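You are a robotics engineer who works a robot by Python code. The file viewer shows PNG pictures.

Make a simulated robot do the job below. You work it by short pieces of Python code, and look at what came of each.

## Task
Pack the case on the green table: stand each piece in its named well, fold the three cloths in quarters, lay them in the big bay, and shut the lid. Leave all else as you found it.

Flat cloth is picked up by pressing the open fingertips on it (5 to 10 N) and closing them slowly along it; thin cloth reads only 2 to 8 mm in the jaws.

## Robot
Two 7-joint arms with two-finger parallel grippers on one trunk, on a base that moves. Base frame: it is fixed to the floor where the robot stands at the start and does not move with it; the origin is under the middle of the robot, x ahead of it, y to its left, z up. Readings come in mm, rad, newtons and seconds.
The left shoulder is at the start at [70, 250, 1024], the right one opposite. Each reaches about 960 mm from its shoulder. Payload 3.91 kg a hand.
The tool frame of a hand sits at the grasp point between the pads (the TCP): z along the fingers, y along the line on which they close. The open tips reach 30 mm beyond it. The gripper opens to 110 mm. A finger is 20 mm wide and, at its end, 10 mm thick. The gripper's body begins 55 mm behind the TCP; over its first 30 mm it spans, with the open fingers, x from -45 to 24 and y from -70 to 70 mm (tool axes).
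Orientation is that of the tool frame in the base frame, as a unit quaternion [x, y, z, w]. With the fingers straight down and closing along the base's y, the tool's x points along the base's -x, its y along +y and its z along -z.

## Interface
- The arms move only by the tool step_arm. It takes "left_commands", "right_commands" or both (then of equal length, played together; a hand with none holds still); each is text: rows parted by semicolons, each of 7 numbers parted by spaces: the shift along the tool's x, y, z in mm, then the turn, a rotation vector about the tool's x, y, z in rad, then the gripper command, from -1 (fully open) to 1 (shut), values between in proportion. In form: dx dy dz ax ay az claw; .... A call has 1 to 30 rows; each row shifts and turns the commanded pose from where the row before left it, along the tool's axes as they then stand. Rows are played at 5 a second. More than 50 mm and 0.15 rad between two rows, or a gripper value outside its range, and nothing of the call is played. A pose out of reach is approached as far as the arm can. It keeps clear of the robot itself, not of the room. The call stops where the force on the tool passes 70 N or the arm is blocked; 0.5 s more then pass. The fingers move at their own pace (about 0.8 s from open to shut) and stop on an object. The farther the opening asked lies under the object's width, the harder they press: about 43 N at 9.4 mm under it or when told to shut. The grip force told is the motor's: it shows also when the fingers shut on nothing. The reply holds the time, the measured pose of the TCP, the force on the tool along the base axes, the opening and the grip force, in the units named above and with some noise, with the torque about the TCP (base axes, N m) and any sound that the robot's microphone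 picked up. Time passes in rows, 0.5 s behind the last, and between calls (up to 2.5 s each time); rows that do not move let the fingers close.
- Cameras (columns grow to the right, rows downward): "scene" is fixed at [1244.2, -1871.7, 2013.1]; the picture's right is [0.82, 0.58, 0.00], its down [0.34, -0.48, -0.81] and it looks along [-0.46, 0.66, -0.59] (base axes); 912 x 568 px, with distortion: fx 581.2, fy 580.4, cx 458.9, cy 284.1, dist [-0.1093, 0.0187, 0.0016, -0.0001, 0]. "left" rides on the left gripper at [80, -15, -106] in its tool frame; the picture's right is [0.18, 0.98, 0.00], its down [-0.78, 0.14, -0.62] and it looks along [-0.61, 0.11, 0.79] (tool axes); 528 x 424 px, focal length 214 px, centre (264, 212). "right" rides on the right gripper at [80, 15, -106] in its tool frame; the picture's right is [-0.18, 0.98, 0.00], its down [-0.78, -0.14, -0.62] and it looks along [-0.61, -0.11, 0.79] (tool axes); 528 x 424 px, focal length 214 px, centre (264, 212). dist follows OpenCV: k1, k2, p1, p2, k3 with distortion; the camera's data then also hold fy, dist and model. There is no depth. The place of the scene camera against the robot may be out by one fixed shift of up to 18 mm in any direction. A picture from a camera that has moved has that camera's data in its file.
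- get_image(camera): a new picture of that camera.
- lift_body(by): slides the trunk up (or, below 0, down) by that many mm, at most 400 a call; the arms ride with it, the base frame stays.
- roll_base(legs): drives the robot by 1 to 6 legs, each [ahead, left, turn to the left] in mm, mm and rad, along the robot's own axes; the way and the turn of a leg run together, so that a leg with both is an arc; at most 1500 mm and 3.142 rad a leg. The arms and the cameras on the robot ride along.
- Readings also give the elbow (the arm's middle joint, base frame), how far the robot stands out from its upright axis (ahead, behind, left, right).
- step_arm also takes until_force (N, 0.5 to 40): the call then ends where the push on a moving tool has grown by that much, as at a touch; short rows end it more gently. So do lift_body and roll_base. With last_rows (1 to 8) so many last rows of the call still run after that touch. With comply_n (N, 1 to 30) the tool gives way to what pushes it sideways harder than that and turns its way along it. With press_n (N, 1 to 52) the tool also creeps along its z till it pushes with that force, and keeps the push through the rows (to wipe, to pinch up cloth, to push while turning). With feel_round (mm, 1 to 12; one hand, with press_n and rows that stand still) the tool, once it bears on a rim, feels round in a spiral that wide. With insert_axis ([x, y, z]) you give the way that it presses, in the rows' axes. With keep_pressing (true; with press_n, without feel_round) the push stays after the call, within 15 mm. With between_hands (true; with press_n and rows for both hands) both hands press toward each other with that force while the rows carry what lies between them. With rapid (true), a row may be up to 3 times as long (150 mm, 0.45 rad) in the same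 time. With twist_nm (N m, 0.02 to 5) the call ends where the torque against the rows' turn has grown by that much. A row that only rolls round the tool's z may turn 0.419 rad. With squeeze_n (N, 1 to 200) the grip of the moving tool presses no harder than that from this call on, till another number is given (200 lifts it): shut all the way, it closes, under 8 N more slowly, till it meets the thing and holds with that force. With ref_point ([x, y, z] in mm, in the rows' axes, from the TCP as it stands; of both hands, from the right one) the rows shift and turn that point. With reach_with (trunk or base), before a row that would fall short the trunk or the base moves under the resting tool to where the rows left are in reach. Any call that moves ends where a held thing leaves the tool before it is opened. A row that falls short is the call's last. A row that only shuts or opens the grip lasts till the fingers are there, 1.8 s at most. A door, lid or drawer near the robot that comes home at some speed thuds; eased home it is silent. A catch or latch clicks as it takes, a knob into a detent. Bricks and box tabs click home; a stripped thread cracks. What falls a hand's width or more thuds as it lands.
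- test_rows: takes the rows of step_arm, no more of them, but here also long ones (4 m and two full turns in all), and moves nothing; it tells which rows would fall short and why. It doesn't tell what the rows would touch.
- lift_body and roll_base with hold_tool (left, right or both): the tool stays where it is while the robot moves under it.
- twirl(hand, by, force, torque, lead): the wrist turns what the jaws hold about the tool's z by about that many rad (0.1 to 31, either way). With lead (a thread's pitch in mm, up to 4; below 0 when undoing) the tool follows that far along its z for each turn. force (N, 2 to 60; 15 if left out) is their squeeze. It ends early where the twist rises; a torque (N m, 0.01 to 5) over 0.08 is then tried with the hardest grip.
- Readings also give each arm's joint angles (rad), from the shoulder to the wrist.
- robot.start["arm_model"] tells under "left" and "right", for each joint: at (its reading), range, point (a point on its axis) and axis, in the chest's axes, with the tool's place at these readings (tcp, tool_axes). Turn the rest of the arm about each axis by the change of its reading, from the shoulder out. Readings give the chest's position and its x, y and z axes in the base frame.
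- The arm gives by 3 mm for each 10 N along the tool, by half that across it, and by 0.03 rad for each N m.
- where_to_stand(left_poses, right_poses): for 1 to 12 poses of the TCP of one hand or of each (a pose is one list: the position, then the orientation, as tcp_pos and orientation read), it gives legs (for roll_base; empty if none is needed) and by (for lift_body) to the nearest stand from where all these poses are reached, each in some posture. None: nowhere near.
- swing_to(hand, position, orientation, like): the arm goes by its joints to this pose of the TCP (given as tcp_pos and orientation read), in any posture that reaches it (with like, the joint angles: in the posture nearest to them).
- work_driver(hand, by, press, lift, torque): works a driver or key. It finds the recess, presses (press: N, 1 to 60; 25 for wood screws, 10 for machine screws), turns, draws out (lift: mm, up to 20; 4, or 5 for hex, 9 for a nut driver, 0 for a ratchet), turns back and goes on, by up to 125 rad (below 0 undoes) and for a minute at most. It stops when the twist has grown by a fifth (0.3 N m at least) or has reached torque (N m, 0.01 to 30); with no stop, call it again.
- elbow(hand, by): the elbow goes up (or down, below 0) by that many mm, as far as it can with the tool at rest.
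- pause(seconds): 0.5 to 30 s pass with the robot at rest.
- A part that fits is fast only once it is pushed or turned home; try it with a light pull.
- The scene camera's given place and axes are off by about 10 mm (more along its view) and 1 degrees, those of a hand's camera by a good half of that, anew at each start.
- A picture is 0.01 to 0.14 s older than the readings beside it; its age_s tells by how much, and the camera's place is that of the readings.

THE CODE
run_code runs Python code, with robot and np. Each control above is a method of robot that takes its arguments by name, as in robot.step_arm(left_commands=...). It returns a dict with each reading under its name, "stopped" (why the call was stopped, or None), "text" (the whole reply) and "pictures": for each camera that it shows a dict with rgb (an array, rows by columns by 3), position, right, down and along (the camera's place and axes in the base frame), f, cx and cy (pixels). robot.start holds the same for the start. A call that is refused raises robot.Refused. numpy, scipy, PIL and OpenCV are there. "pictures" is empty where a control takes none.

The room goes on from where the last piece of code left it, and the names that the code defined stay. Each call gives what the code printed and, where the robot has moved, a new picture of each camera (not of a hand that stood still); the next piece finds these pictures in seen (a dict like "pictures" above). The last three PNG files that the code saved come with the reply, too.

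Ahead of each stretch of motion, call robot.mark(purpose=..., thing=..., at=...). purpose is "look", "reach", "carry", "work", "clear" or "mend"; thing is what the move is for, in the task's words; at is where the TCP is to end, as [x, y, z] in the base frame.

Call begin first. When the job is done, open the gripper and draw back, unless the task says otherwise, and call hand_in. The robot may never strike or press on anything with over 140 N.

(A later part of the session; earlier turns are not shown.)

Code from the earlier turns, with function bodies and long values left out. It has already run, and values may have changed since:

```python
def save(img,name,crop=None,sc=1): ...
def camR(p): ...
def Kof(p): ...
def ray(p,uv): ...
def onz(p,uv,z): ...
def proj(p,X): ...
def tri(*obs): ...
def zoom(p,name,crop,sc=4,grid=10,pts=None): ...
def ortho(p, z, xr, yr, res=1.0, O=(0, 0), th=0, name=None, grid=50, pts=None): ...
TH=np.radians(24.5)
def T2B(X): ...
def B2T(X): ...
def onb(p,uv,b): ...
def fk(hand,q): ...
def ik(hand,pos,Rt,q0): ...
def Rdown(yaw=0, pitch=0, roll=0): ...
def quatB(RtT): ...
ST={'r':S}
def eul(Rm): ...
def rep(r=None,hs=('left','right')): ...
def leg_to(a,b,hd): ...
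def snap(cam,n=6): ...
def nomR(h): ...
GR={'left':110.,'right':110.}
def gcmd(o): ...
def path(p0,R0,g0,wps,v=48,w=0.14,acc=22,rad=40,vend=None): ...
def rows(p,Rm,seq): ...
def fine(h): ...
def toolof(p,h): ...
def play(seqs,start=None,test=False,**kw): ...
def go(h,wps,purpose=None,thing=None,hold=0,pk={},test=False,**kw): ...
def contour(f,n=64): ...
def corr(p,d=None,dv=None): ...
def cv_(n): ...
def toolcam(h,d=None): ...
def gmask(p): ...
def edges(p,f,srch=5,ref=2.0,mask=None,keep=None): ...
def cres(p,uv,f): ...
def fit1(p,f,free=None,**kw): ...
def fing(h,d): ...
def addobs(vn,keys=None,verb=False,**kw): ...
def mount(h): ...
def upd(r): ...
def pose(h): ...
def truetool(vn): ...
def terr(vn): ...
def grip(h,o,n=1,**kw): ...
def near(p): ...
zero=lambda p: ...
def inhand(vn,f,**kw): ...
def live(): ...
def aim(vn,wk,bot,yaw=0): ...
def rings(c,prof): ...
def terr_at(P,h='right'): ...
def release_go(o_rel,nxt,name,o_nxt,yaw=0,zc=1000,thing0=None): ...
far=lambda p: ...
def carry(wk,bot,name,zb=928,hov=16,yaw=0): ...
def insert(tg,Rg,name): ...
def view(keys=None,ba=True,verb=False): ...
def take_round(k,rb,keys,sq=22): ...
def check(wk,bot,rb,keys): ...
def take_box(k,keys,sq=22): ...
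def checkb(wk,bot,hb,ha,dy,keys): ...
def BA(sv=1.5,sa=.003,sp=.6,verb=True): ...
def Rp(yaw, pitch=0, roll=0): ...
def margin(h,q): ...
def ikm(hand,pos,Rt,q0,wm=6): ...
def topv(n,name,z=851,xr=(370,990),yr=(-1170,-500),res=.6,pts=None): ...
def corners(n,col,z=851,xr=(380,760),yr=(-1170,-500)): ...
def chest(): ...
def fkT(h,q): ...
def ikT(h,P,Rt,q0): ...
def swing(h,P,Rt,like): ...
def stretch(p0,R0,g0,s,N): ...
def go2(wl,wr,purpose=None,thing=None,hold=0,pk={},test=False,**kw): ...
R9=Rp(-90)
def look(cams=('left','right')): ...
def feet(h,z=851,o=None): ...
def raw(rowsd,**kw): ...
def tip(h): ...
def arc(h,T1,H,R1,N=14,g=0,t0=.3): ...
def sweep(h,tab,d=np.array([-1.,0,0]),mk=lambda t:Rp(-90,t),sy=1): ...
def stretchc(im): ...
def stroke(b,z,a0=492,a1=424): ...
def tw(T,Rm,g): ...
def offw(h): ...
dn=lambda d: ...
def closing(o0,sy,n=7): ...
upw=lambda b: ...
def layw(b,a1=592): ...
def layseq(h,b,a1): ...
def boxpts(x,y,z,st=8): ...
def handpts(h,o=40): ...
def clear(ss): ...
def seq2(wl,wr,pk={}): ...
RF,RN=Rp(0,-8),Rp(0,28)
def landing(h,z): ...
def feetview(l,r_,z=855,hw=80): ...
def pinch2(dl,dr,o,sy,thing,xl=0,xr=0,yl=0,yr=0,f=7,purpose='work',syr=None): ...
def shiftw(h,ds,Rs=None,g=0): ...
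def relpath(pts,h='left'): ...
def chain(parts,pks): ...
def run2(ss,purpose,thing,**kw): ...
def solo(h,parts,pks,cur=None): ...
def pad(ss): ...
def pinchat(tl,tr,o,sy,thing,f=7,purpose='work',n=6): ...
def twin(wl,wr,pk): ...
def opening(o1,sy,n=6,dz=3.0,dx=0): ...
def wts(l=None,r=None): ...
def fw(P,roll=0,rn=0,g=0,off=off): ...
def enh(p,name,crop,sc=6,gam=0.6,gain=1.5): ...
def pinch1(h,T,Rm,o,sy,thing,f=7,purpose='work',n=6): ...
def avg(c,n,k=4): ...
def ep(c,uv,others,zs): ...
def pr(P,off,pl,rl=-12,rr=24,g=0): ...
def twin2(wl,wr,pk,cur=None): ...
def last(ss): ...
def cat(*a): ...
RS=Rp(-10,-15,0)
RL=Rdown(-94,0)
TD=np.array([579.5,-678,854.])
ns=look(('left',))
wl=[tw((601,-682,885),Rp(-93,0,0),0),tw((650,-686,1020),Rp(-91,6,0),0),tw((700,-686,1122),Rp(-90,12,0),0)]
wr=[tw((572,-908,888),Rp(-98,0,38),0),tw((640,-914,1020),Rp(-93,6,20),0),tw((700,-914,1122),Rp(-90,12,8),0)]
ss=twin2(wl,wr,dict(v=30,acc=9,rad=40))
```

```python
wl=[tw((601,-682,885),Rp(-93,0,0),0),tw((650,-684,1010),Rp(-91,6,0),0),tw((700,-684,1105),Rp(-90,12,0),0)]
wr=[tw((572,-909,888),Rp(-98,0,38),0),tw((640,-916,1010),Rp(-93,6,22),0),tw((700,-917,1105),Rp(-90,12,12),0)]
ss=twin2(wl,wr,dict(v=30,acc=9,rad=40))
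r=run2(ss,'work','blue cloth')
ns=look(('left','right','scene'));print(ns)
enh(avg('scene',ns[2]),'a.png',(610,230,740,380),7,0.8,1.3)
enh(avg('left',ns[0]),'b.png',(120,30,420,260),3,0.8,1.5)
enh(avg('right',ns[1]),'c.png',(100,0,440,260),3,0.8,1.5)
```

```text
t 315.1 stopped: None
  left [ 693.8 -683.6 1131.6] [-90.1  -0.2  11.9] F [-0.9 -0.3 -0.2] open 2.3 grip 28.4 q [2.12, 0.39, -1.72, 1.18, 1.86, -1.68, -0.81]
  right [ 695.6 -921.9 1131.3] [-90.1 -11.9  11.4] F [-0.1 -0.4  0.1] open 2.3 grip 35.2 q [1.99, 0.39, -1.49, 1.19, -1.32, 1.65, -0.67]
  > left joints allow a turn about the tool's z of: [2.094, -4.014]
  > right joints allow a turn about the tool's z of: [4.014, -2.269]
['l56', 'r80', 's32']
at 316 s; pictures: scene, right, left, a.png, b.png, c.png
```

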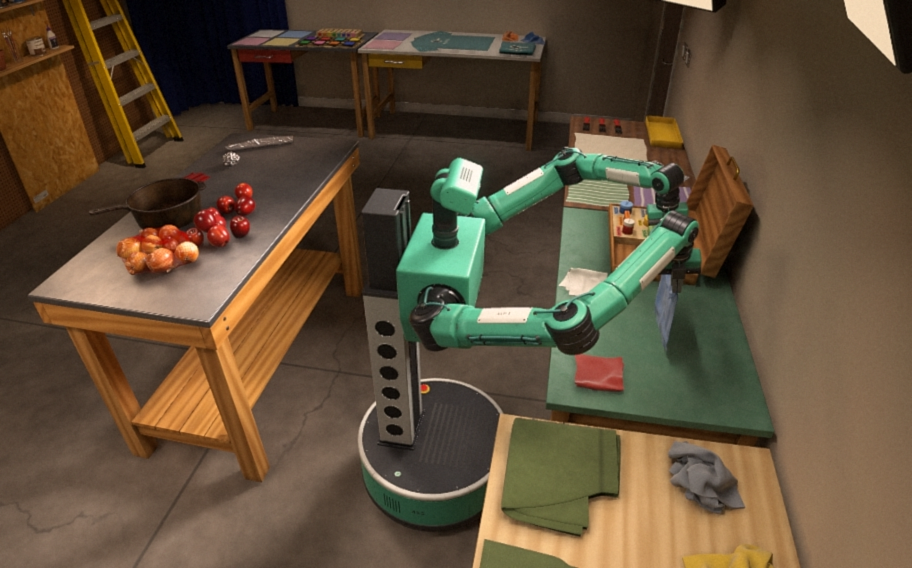

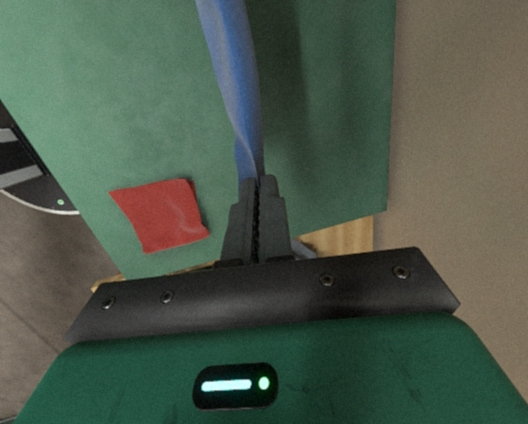

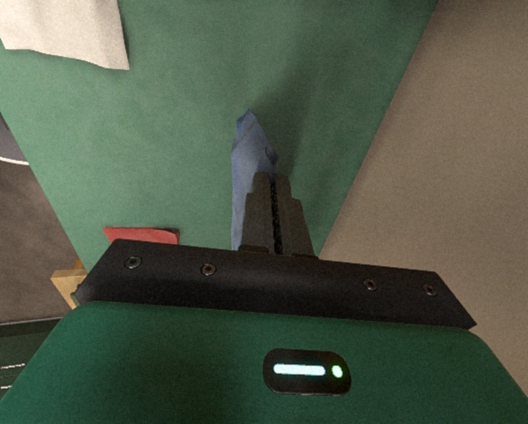

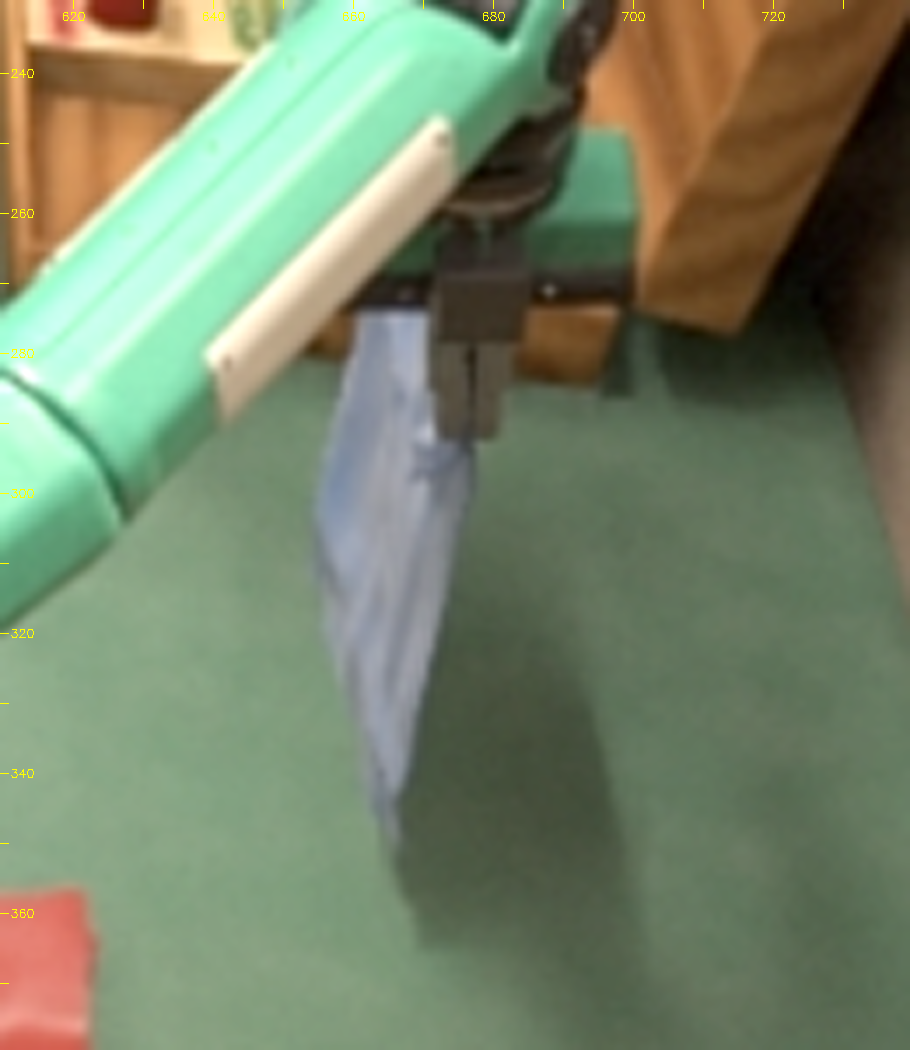

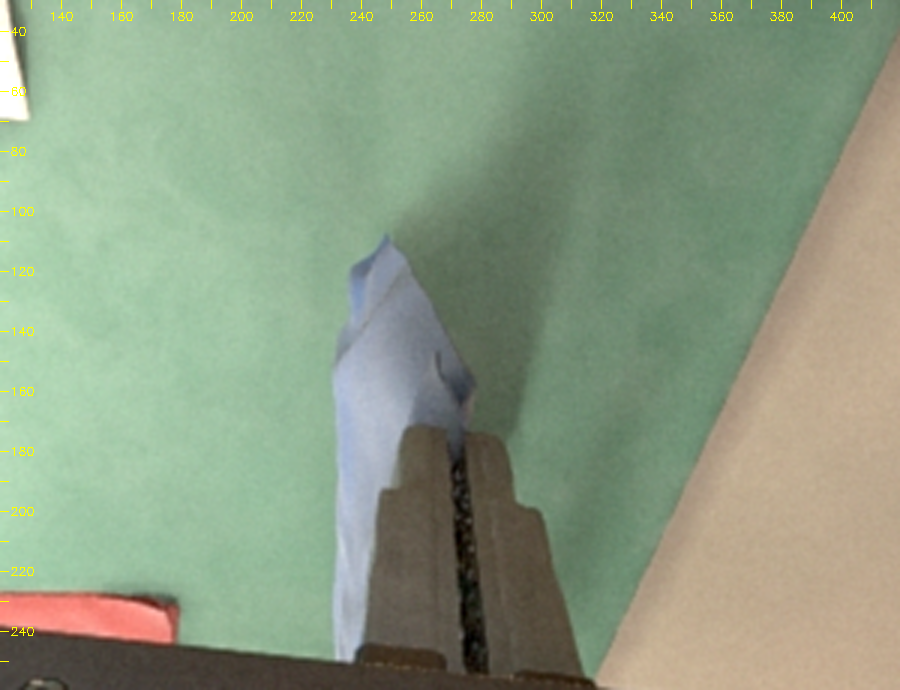

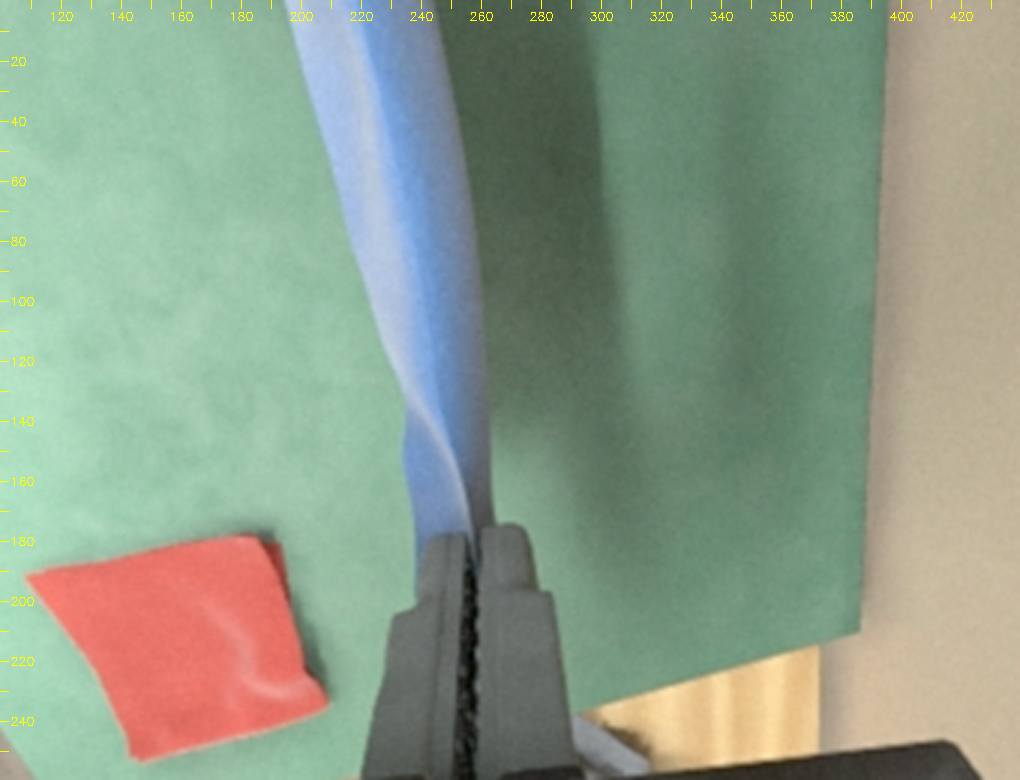

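```python
def sw(a,z,pl,rr,bl=-685,br=-917,dz=0): return tw((a,bl,z),Rp(-90,pl,0),0),tw((a,br,z+dz),Rp(-90,pl,rr),0)
W=[sw(700,1078,12,12),sw(645,1057,10,12),sw(472,884,1,15,dz=1),sw(464,859,0,16,dz=2.5)]
ss=twin2([w[0] for w in W],[w[1] for w in W],dict(v=26,acc=9,rad=14));print(len(ss['left']),clear(ss));play(ss,test=True)
r=run2(ss,'work','blue cloth')
ns=look(('left','right','scene'));print(ns)
ortho(cv_(ns[2]),853,(380,800),(-1050,-560),0.55,th=TH,name='a.png')
```

```text
16 [111 111 111 111 112 113 114 114 115 116 117 118 118 120 121 122]
every row is in reach
t 319.6 stopped: None
  left [ 464.7 -686.1  887.6] [-89.9   0.3   0.1] F [-1.  -0.3  0.3] open 2.3 grip 28.8 q [1.95, 0.71, -1.85, 2.12, 1.8, -1.4, -0.24]
  right [ 465.4 -924.9  888.4] [-90.1 -15.8   0.2] F [ 0.  -0.4 -0.1] open 2.3 grip 35.2 q [1.71, 0.75, -1.59, 2.14, -1.41, 1.31, -0.16]
  > left joints allow a turn about the tool's z of: [2.793, -3.491]
  > right joints allow a turn about the tool's z of: [3.142, -2.793]
['l57', 'r81', 's33']
at 320 s; pictures: scene, right, left, a.png
```

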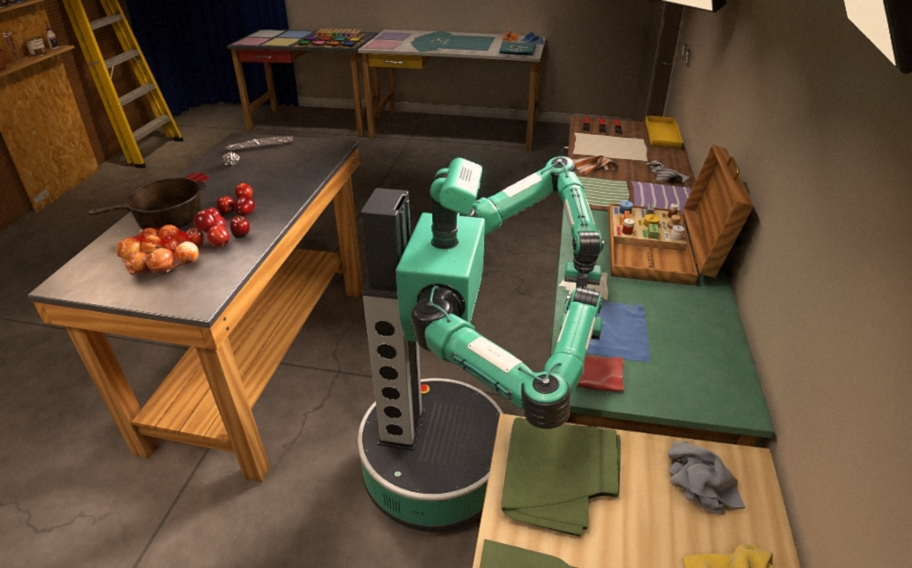

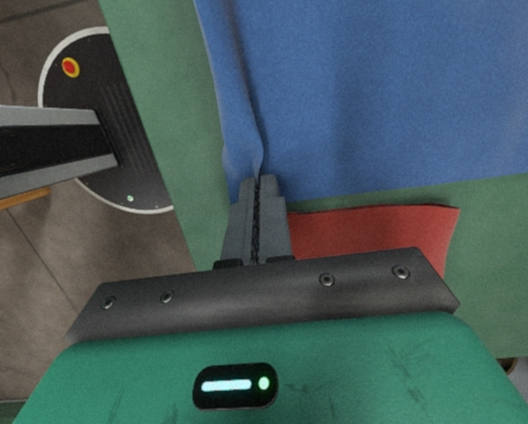

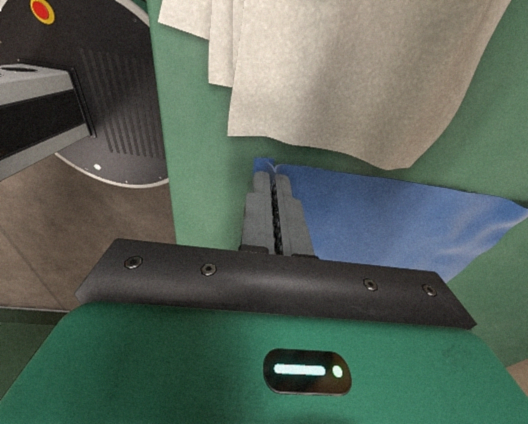

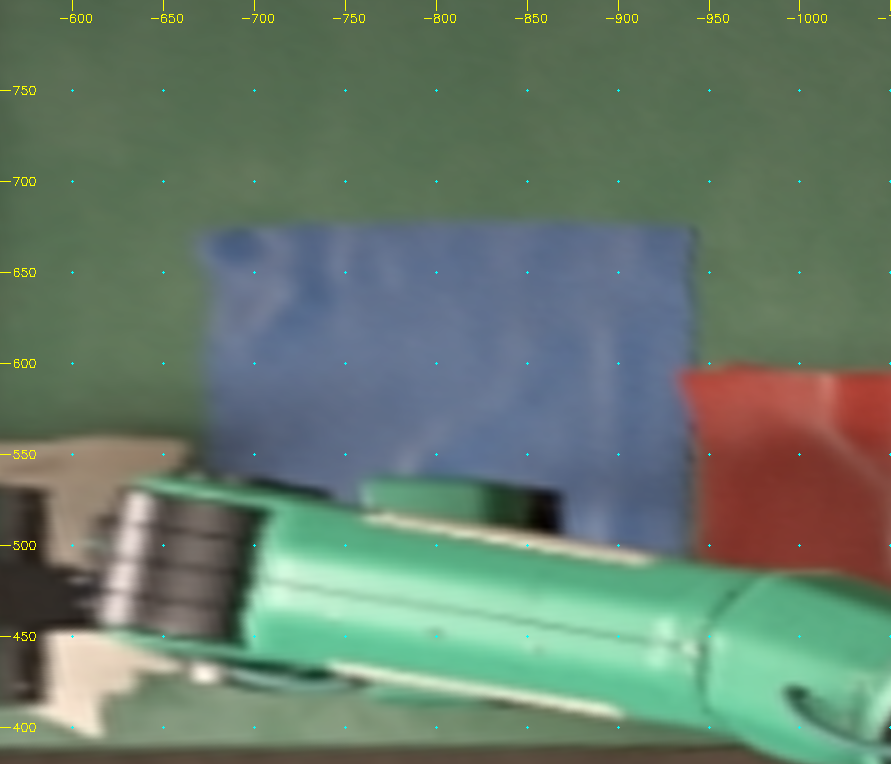

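```python
print(tip('left').round(1),tip('right').round(1),GR,ST['r']['time_s'])
robot.mark(purpose='clear',thing='blue cloth',at=[float(x) for x in T2B(pose('right')[0]+[-19,0,-3])])
r=raw({'left':opening(40,-19,dz=3.0),'right':opening(40,-19,dz=3.0)},press_n=4.5)
ns=look(('left','right'));print(ns)
ortho(cv_(ns[0]),852,(380,700),(-800,-620),0.4,th=TH,name='a.png',grid=20)
ortho(cv_(ns[1]),852,(380,700),(-980,-740),0.4,th=TH,name='b.png',grid=20)
```

```text
[ 464.7 -686.3  857.6] [ 465.5 -916.7  859.6] {'left': 0.0, 'right': 0.0} 319.6
t 321.8 stopped: None
  left [ 446.4 -685.7  884.6] [-89.8   0.4   0.1] F [ 0.  -0.2  2.7] open 39.7 grip 0.1 q [1.95, 0.72, -1.84, 2.18, 1.79, -1.4, -0.19]
  right [ 446.2 -923.   885.3] [-90.2 -16.    0.4] F [ 1.1 -0.6  4.8] open 40.1 grip 0.1 q [1.71, 0.76, -1.59, 2.2, -1.43, 1.29, -0.11]
  > left joints allow a turn about the tool's z of: [2.793, -3.491]
  > right joints allow a turn about the tool's z of: [3.142, -2.793]
['l58', 'r82']
at 322 s; pictures: scene, right, left, a.png, b.png
```

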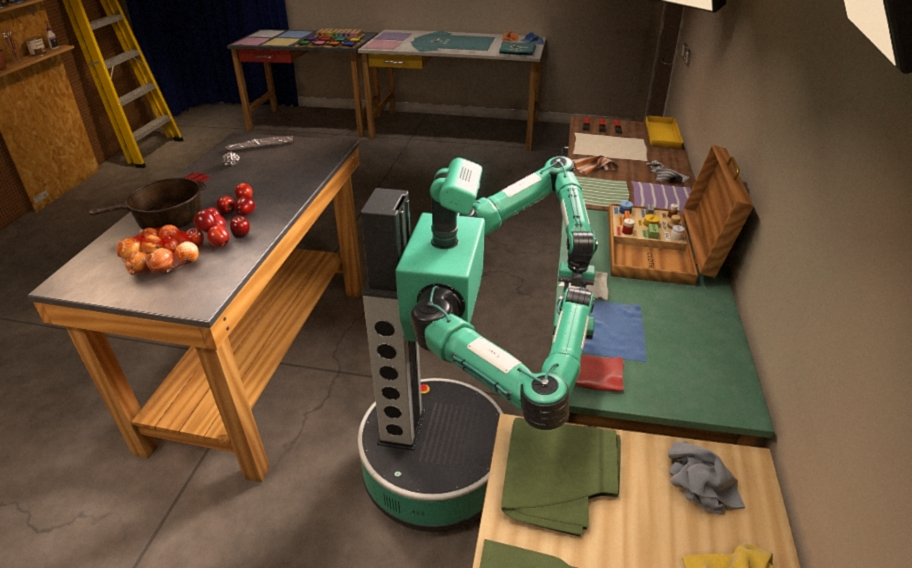

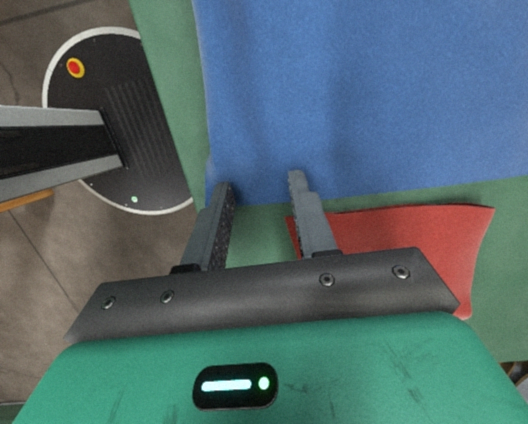

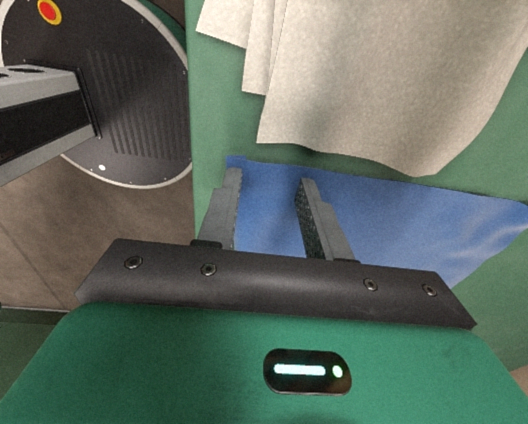

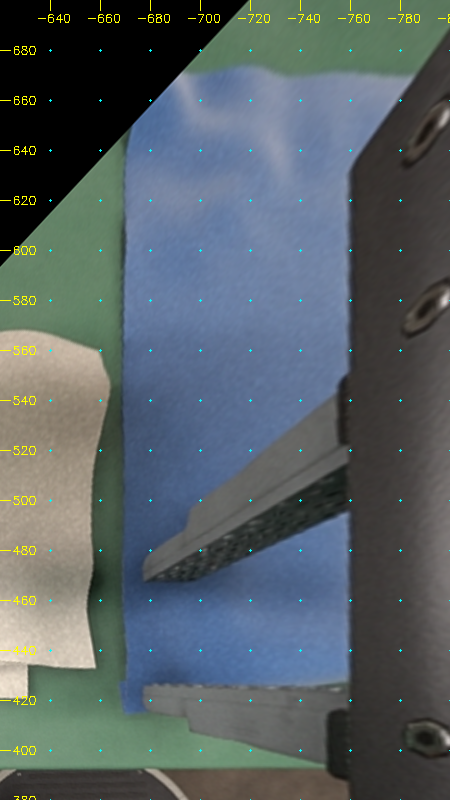

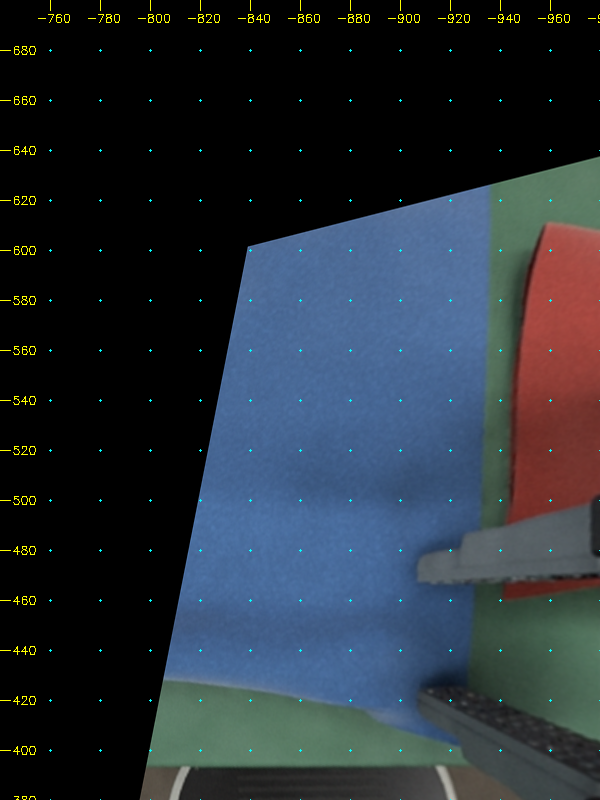

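```python
wl=[tw((452,-686,880),R9,40),tw((540,-691,884),R9,40)]
wr=[tw((452,-914,882),Rp(-90,0,13),40),tw((538,-911,884),R9,40)]
ss=seq2(wl,wr,dict(v=36,acc=14,rad=20));print(len(ss['left']),clear(ss))
r=run2(ss,'reach','blue cloth')
ns=look(('left','right','scene'));print(ns)
ortho(cv_(ns[0]),852,(380,720),(-820,-620),0.4,th=TH,name='a.png',grid=20,pts=landing('left',852)[0])
ortho(cv_(ns[1]),852,(380,720),(-980,-720),0.4,th=TH,name='b.png',grid=20,pts=landing('right',852)[0])
ortho(cv_(ns[2]),853,(380,800),(-1050,-560),0.55,th=TH,name='c.png')
```

```text
5 [115 102  87  77  73]
t 323.3 stopped: None
  left [ 539.3 -691.5  913.1] [-89.9  -0.2   0.3] F [-1.2 -0.4  0.2] open 39.7 grip 0.0 q [1.95, 0.63, -1.82, 1.88, 1.84, -1.46, -0.39]
  right [ 537.4 -910.7  912.8] [-89.8  -0.1  -0.4] F [-0.2 -0.8 -0.2] open 40.1 grip 0.2 q [1.8, 0.53, -1.64, 1.84, -1.37, 1.57, -0.25]
  > left joints allow a turn about the tool's z of: [2.618, -3.665]
  > right joints allow a turn about the tool's z of: [3.316, -2.618]
['l59', 'r83', 's34']
at 323 s; pictures: scene, right, left, a.png, b.png, c.png
```

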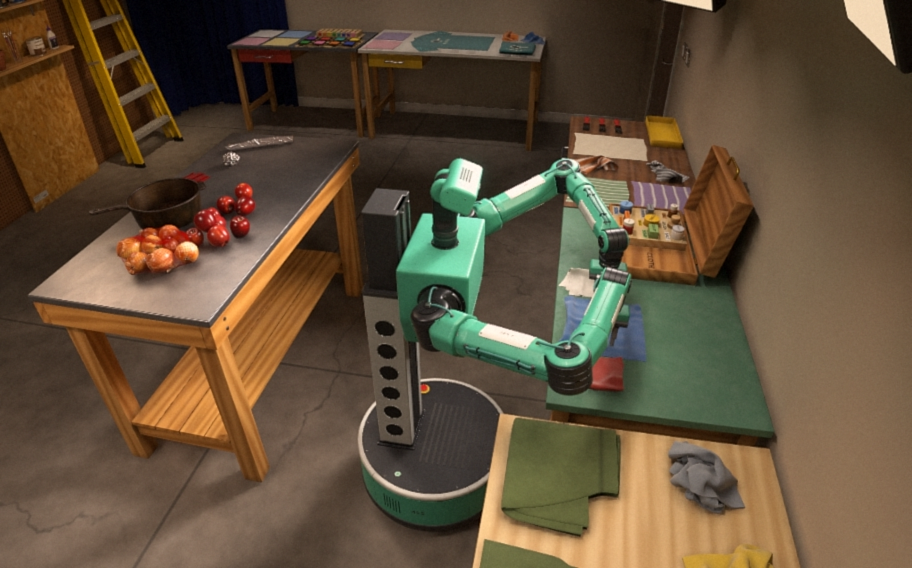

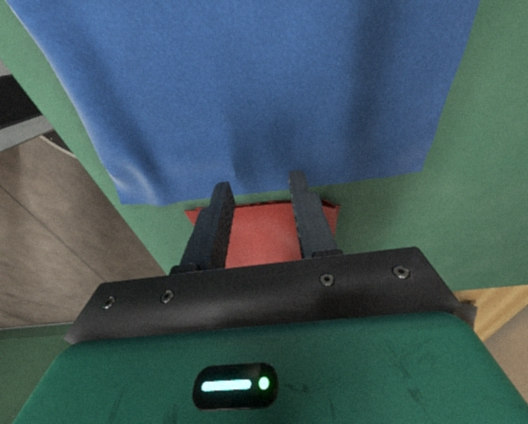

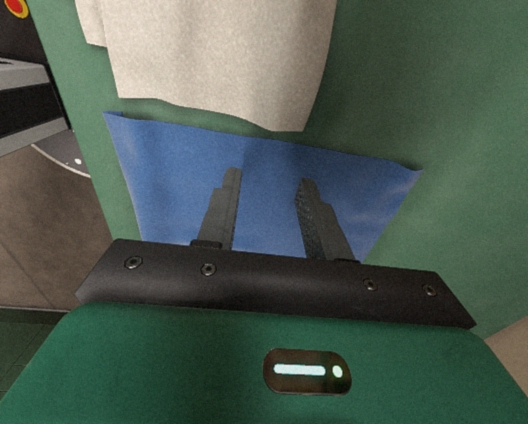

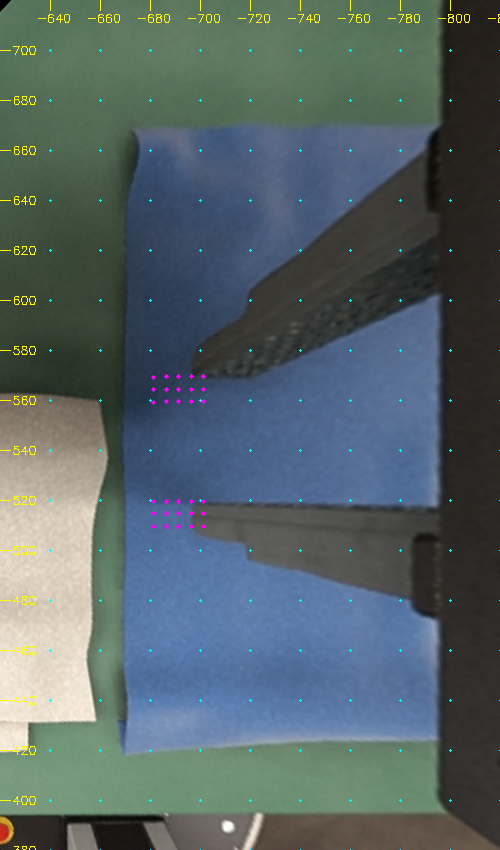

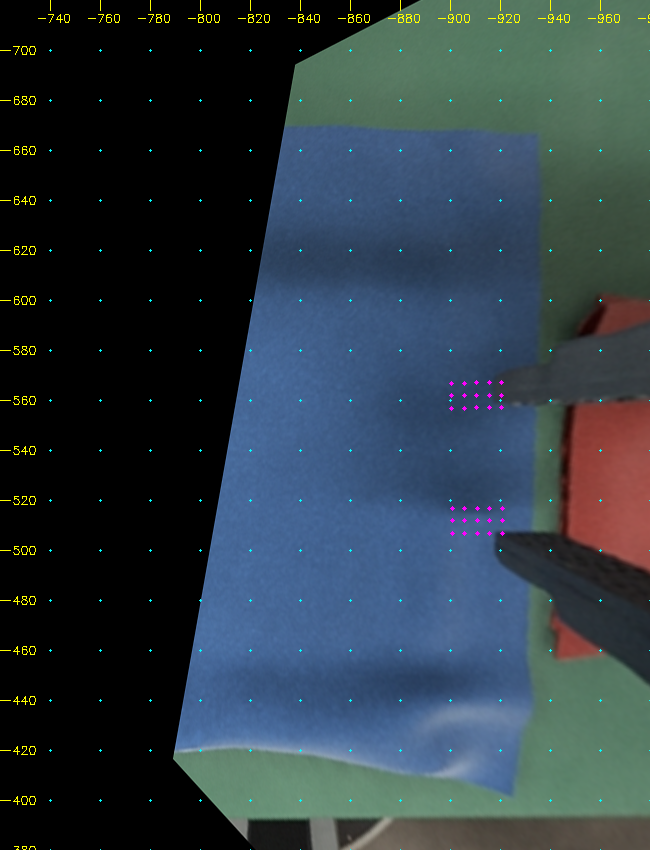

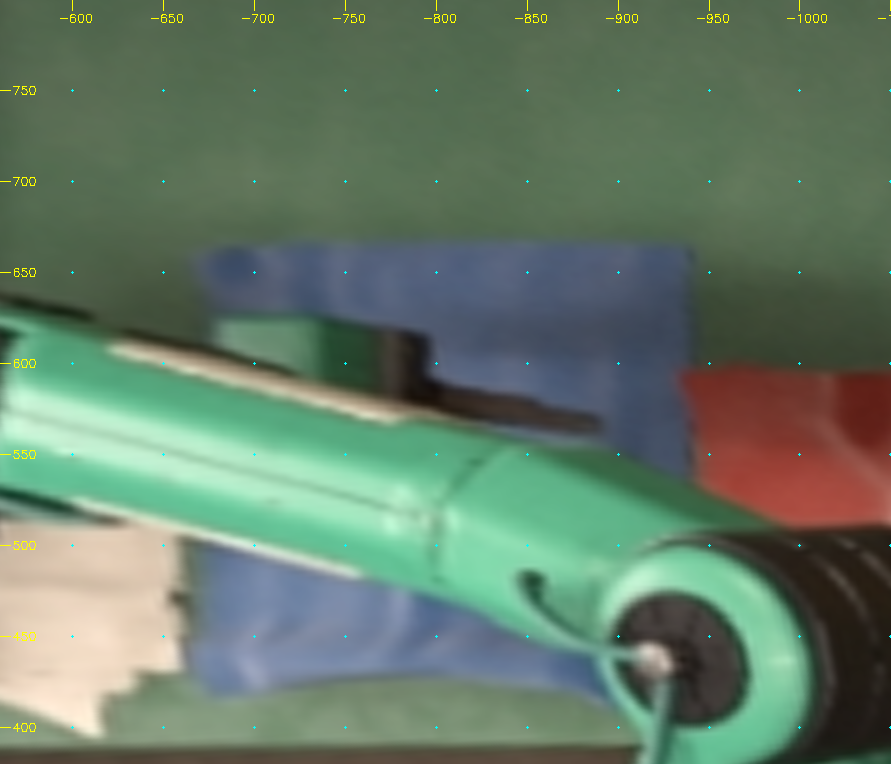

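```python
r=pinchat(((535.5,-692,854),R9),((534,-911,854),R9),40,{'left':20,'right':20},'blue cloth',f=7,purpose='work',n=6)
ns=look(('left','right'));print(ns)
ortho(cv_(ns[0]),852,(380,720),(-820,-620),0.4,th=TH,name='a.png',grid=20)
ortho(cv_(ns[1]),852,(380,720),(-980,-720),0.4,th=TH,name='b.png',grid=20)
```

```text
t 324.8 stopped: None
  left [ 536.2 -691.7  884.1] [-90.4  -0.2   0.1] F [-1.9  0.3  7.8] open 39.7 grip 0.0 q [1.9, 0.63, -1.84, 1.9, 1.79, -1.43, -0.39]
  right [ 534.3 -910.7  883.5] [-89.8   0.3   0.1] F [ 0.5 -1.4  7.2] open 40.1 grip 0.1 q [1.76, 0.53, -1.66, 1.86, -1.42, 1.53, -0.24]
  > left joints allow a turn about the tool's z of: [2.618, -3.665]
  > right joints allow a turn about the tool's z of: [3.665, -2.793]
t 326.7 stopped: None
  left [ 554.9 -691.8  884.1] [-90.3   0.    0. ] F [-2.9 -0.1  7.1] open 2.3 grip 36.2 q [1.88, 0.62, -1.83, 1.83, 1.79, -1.43, -0.43]
  right [ 553.4 -911.   883.5] [-90.1   0.2  -0. ] F [-2.3 -0.6  7. ] open 2.3 grip 36.0 q [1.75, 0.52, -1.66, 1.8, -1.42, 1.54, -0.28]
  > left joints allow a turn about the tool's z of: [2.443, -3.665]
  > right joints allow a turn about the tool's z of: [3.316, -2.618]
['l60', 'r84']
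at 327 s; pictures: scene, right, left, a.png, b.png
```

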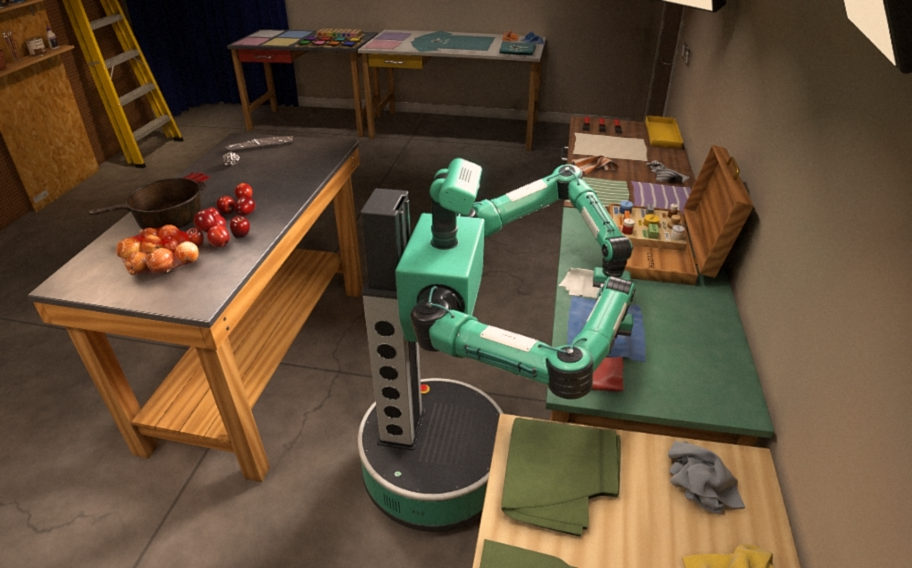

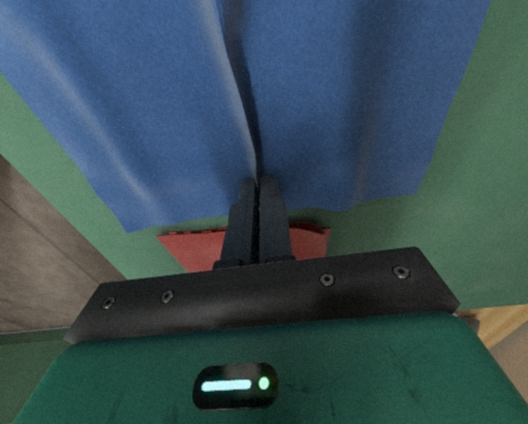

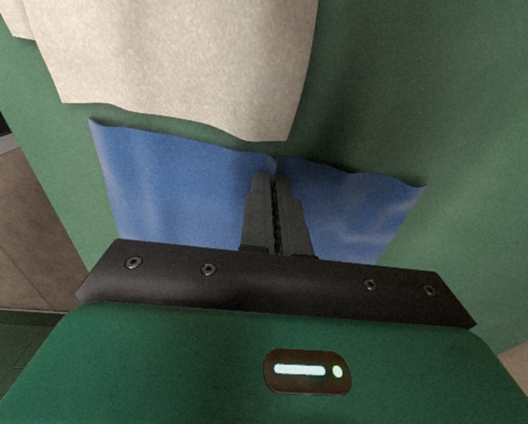

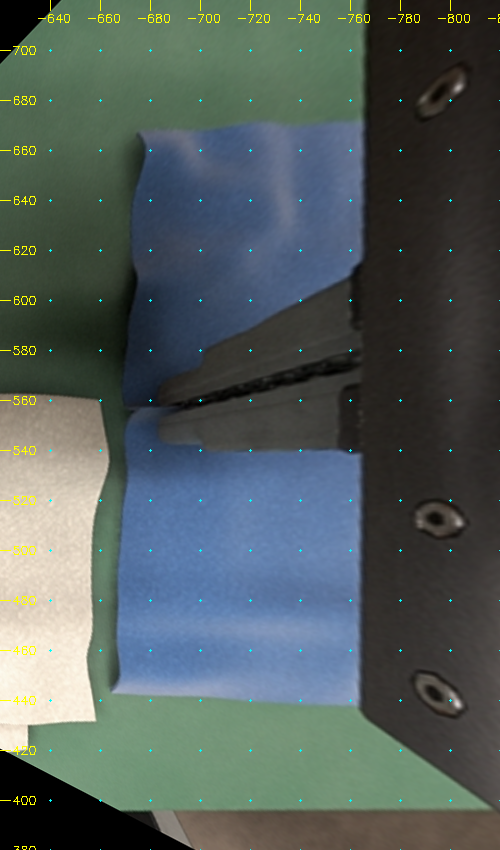

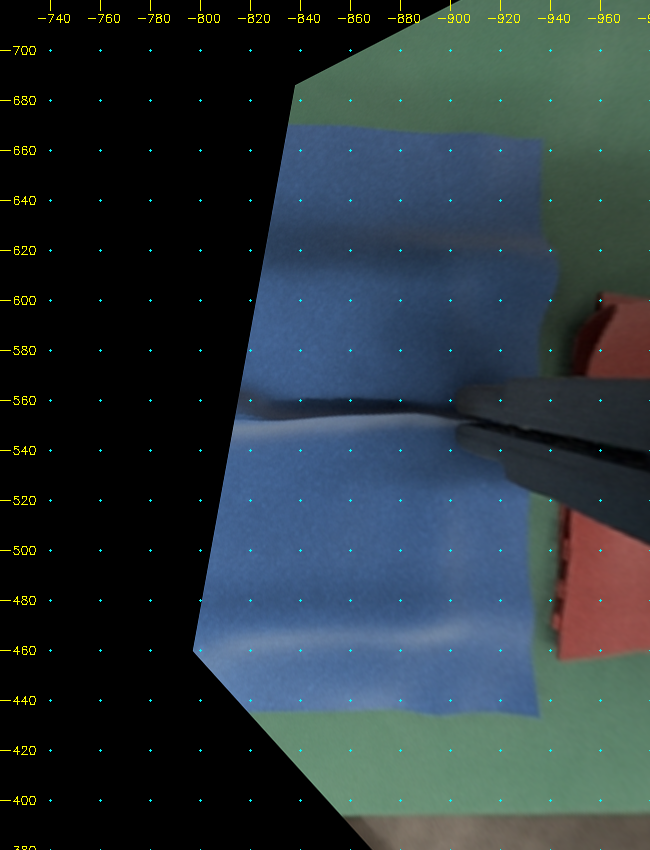

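```python
def layback(b,a1,pe=26): return [tw((a1+116,b,962),R9,0),tw((a1+62,b,902),Rp(-90,pe*.35),0),tw((a1+20,b,873),Rp(-90,pe*.75),0),tw((a1,b,864),Rp(-90,pe),0)]
a1=464;ss={}
for h,b in (('left',-691.5),('right',-911.5)):
    T=tip(h)
    s=path(*pose(h),0,[tw((T[0]+6,b,890),R9,0),tw((a1+135,b,990),R9,0)],v=28,acc=9,rad=30);s+=[s[-1]]
    s+=path(*s[-1],layback(b,a1),v=26,acc=11,rad=30);Rm=s[-1][1];T=np.array([a1,b,864.]);w0=tw(T+[-1,0,3],Rm,14)
    s+=[s[-1],w0]+path(*w0,[tw(T+[-12,0,28],Rm,20),tw(T+[-4,0,66],Rp(-90,12),36)],v=30,acc=14,rad=20);ss[h]=s
ss=pad(ss);print(len(ss['left']),clear(ss));play(ss,test=True)
```

```text
26 [72 73 73 73 73 73 73 73 73 73 73 73 73 73 73 73 73 73 73 73 73 73 73 73 73 73]
every row is in reach
at 327 s; pictures: scene
```

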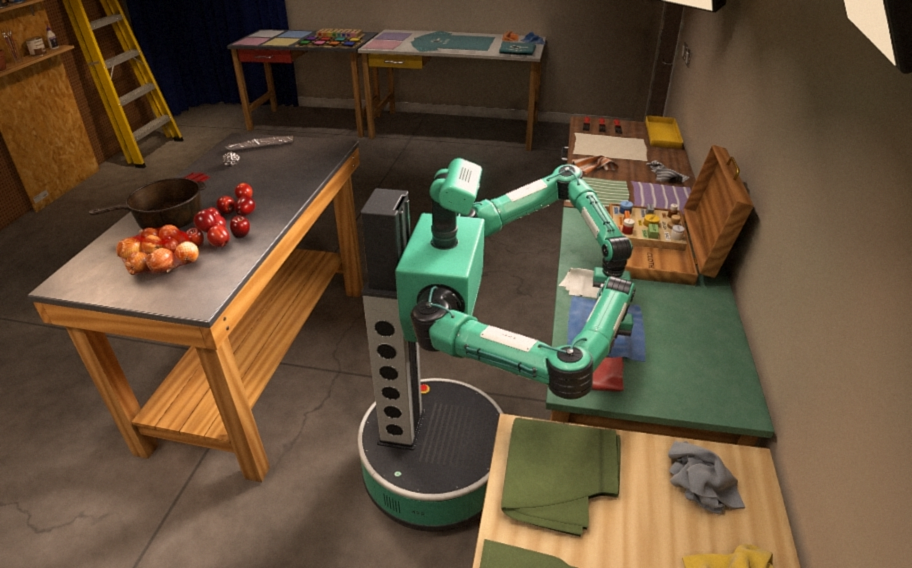

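```python
k=max(i for i,x in enumerate(ss['left']) if x[2]==0)
first={h:s[:k] for h,s in ss.items()};print(k)
r=run2(first,'work','blue cloth')
ns=look(('left','right','scene'));print(ns)
ortho(cv_(ns[0]),853,(400,660),(-840,-620),0.35,th=TH,name='a.png',grid=20)
ortho(cv_(ns[1]),853,(400,660),(-980,-760),0.35,th=TH,name='b.png',grid=20)
ortho(cv_(ns[2]),853,(380,800),(-1050,-560),0.55,th=TH,name='c.png')
```

```text
19
t 330.9 stopped: None
  left [ 451.8 -692.   888. ] [-89.8   0.2  25.6] F [-0.7 -0.7 -0.3] open 2.3 grip 35.4 q [1.98, 0.72, -1.87, 2.39, 1.3, -1.36, 0.12]
  right [ 451.6 -911.4  887.4] [-89.8   0.   26.2] F [0.  0.  0.2] open 2.3 grip 36.0 q [1.84, 0.56, -1.72, 2.33, -1.86, 1.51, 0.24]
  > left joints allow a turn about the tool's z of: [3.142, -2.967]
  > right joints allow a turn about the tool's z of: [2.967, -3.316]
['l61', 'r85', 's35']
at 331 s; pictures: scene, right, left, a.png, b.png, c.png
```

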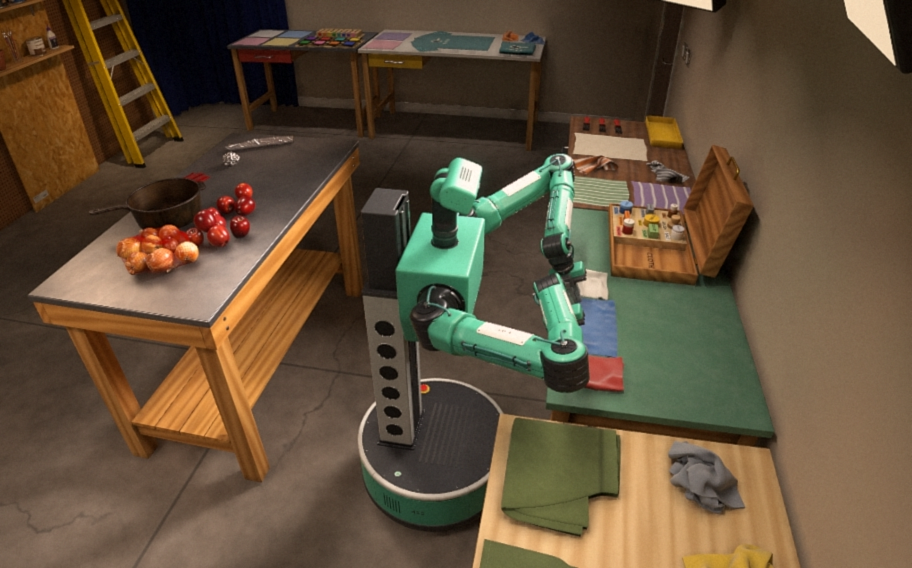

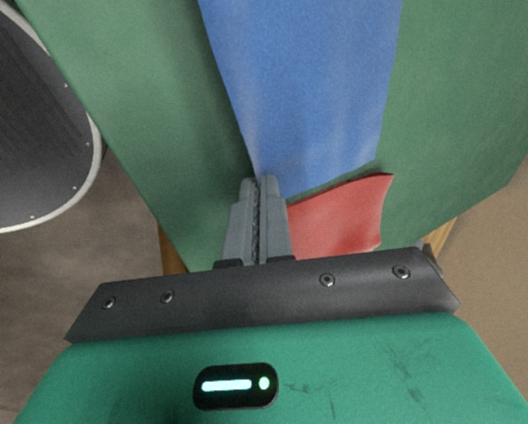

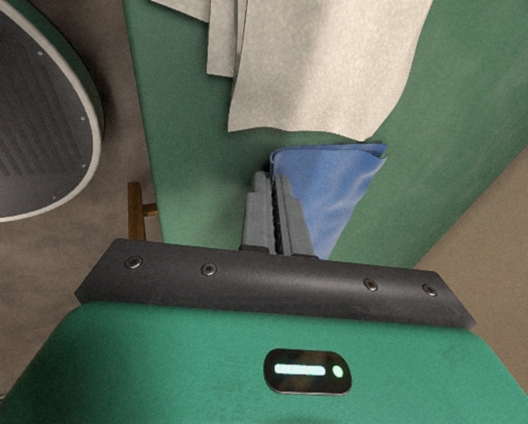

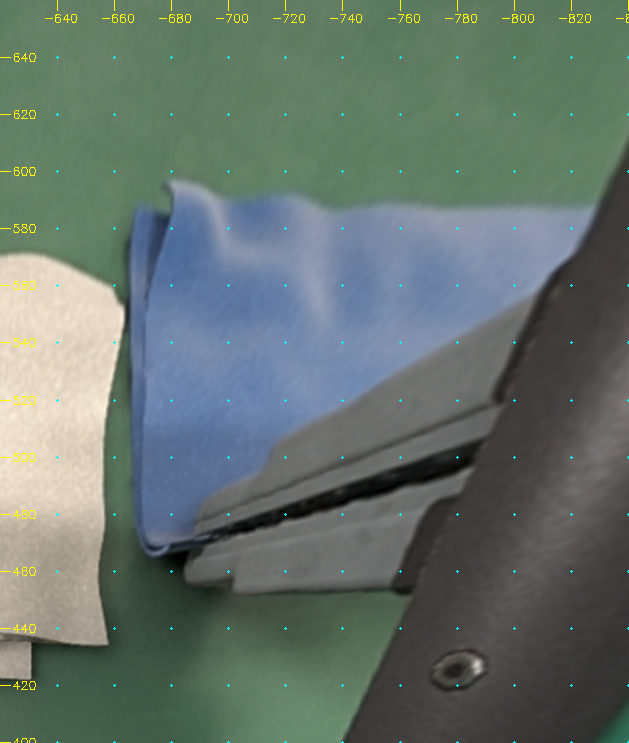

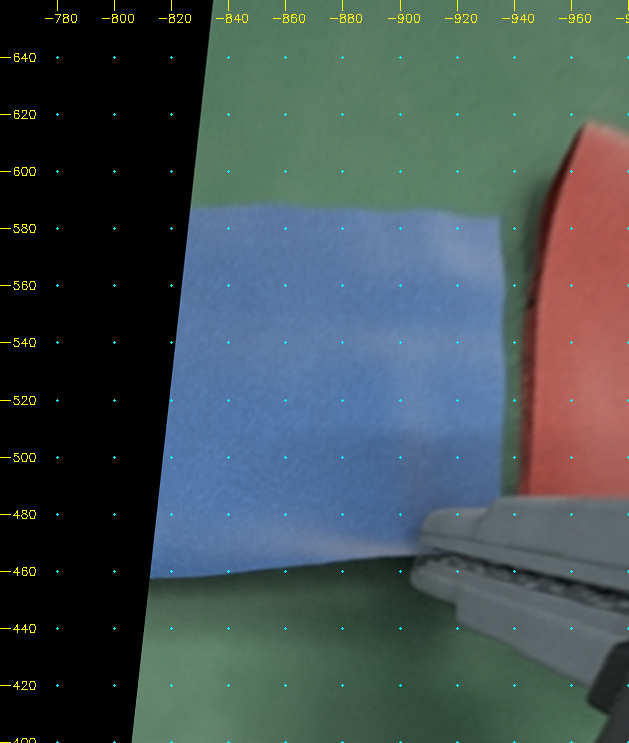

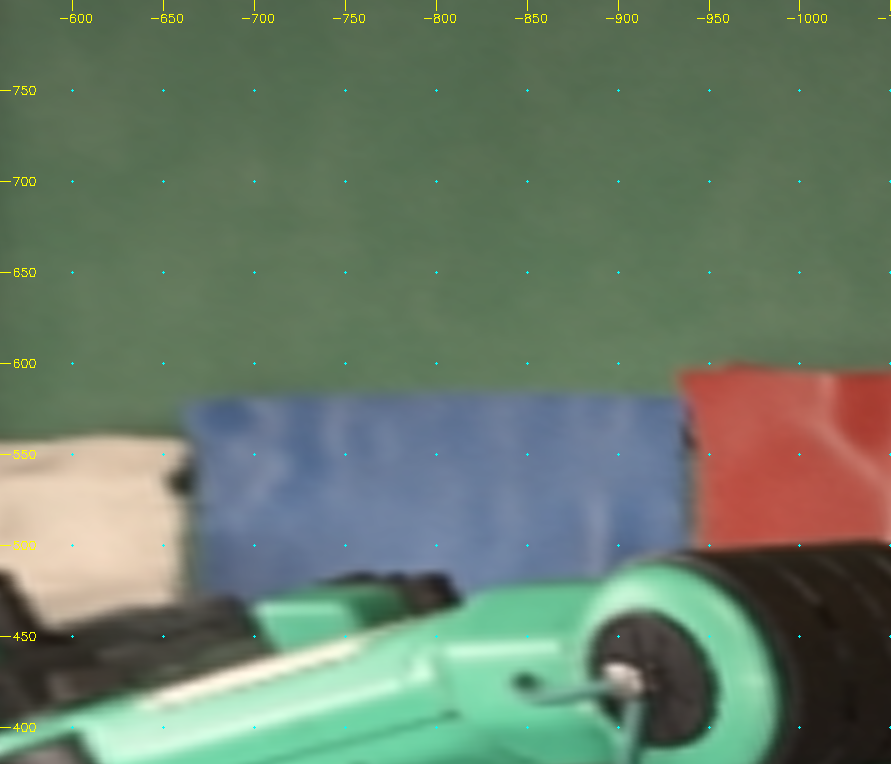

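```python
TF=np.array([568,-801.5,856.5]);TN=np.array([469,-801.5,859.]);ss={}
for h in ('left','right'):
    Rm=pose(h)[1];T=tip(h);w0=tw(T+[-1,0,3],Rm,14)
    if h=='left': w=[tw(T+[-12,0,28],Rm,20),tw((530,-690,915),Rp(-55,8),40),tw((585,-745,908),Rp(-10,-8),46),tw(TF-RF[:,2]*28,RF,46)]
    else: w=[tw(T+[-12,0,28],Rm,20),tw((448,-925,912),Rp(-55,26),40),tw((452,-860,905),Rp(-8,28),46),tw(TN-RN[:,2]*28,RN,46)]
    ss[h]=[tw(T,Rm,6),w0]+path(*w0,w,v=42,acc=14,rad=25,w=0.145)
print([len(s) for s in ss.values()]);ss=pad(ss);print(clear(ss));play(ss,test=True)
```

```text
[17, 17]
[73 73 73 73 64 52 68 85 90 95 89 73 64 54 48 47 45]
every row is in reach
at 331 s; pictures: scene
```

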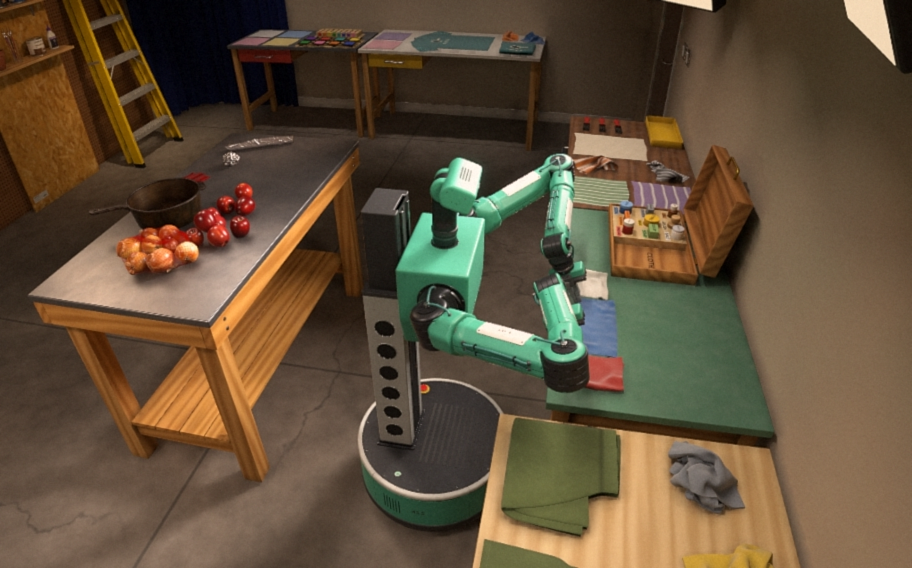

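```python
r=run2(ss,'reach','blue cloth')
ns=look(('left','right'));print(ns)
ortho(cv_(ns[0]),853,(400,640),(-970,-630),0.4,th=TH,name='a.png',grid=20,pts=landing('left',855)[0])
ortho(cv_(ns[1]),853,(400,640),(-970,-630),0.4,th=TH,name='b.png',grid=20,pts=landing('right',855)[0])
```

```text
t 334.8 stopped: None
  left [ 576.2 -802.   914.1] [ 0.  -7.5  0.3] F [-1.1 -0.2  0.1] open 45.6 grip 0.0 q [1.94, 0.3, -1.87, 1.54, 2.04, -1.47, 1.13]
  right [ 442.8 -802.2  910.1] [-0.3 28.2 -0. ] F [ 0.4 -0.7  0.2] open 45.0 grip 0.0 q [1.96, 0.22, -1.73, 2.16, -1.76, 1.49, -1.17]
  > left joints allow a turn about the tool's z of: [4.189, -2.269]
  > right joints allow a turn about the tool's z of: [4.363, -1.745]
['l62', 'r86']
at 335 s; pictures: scene, right, left, a.png, b.png
```

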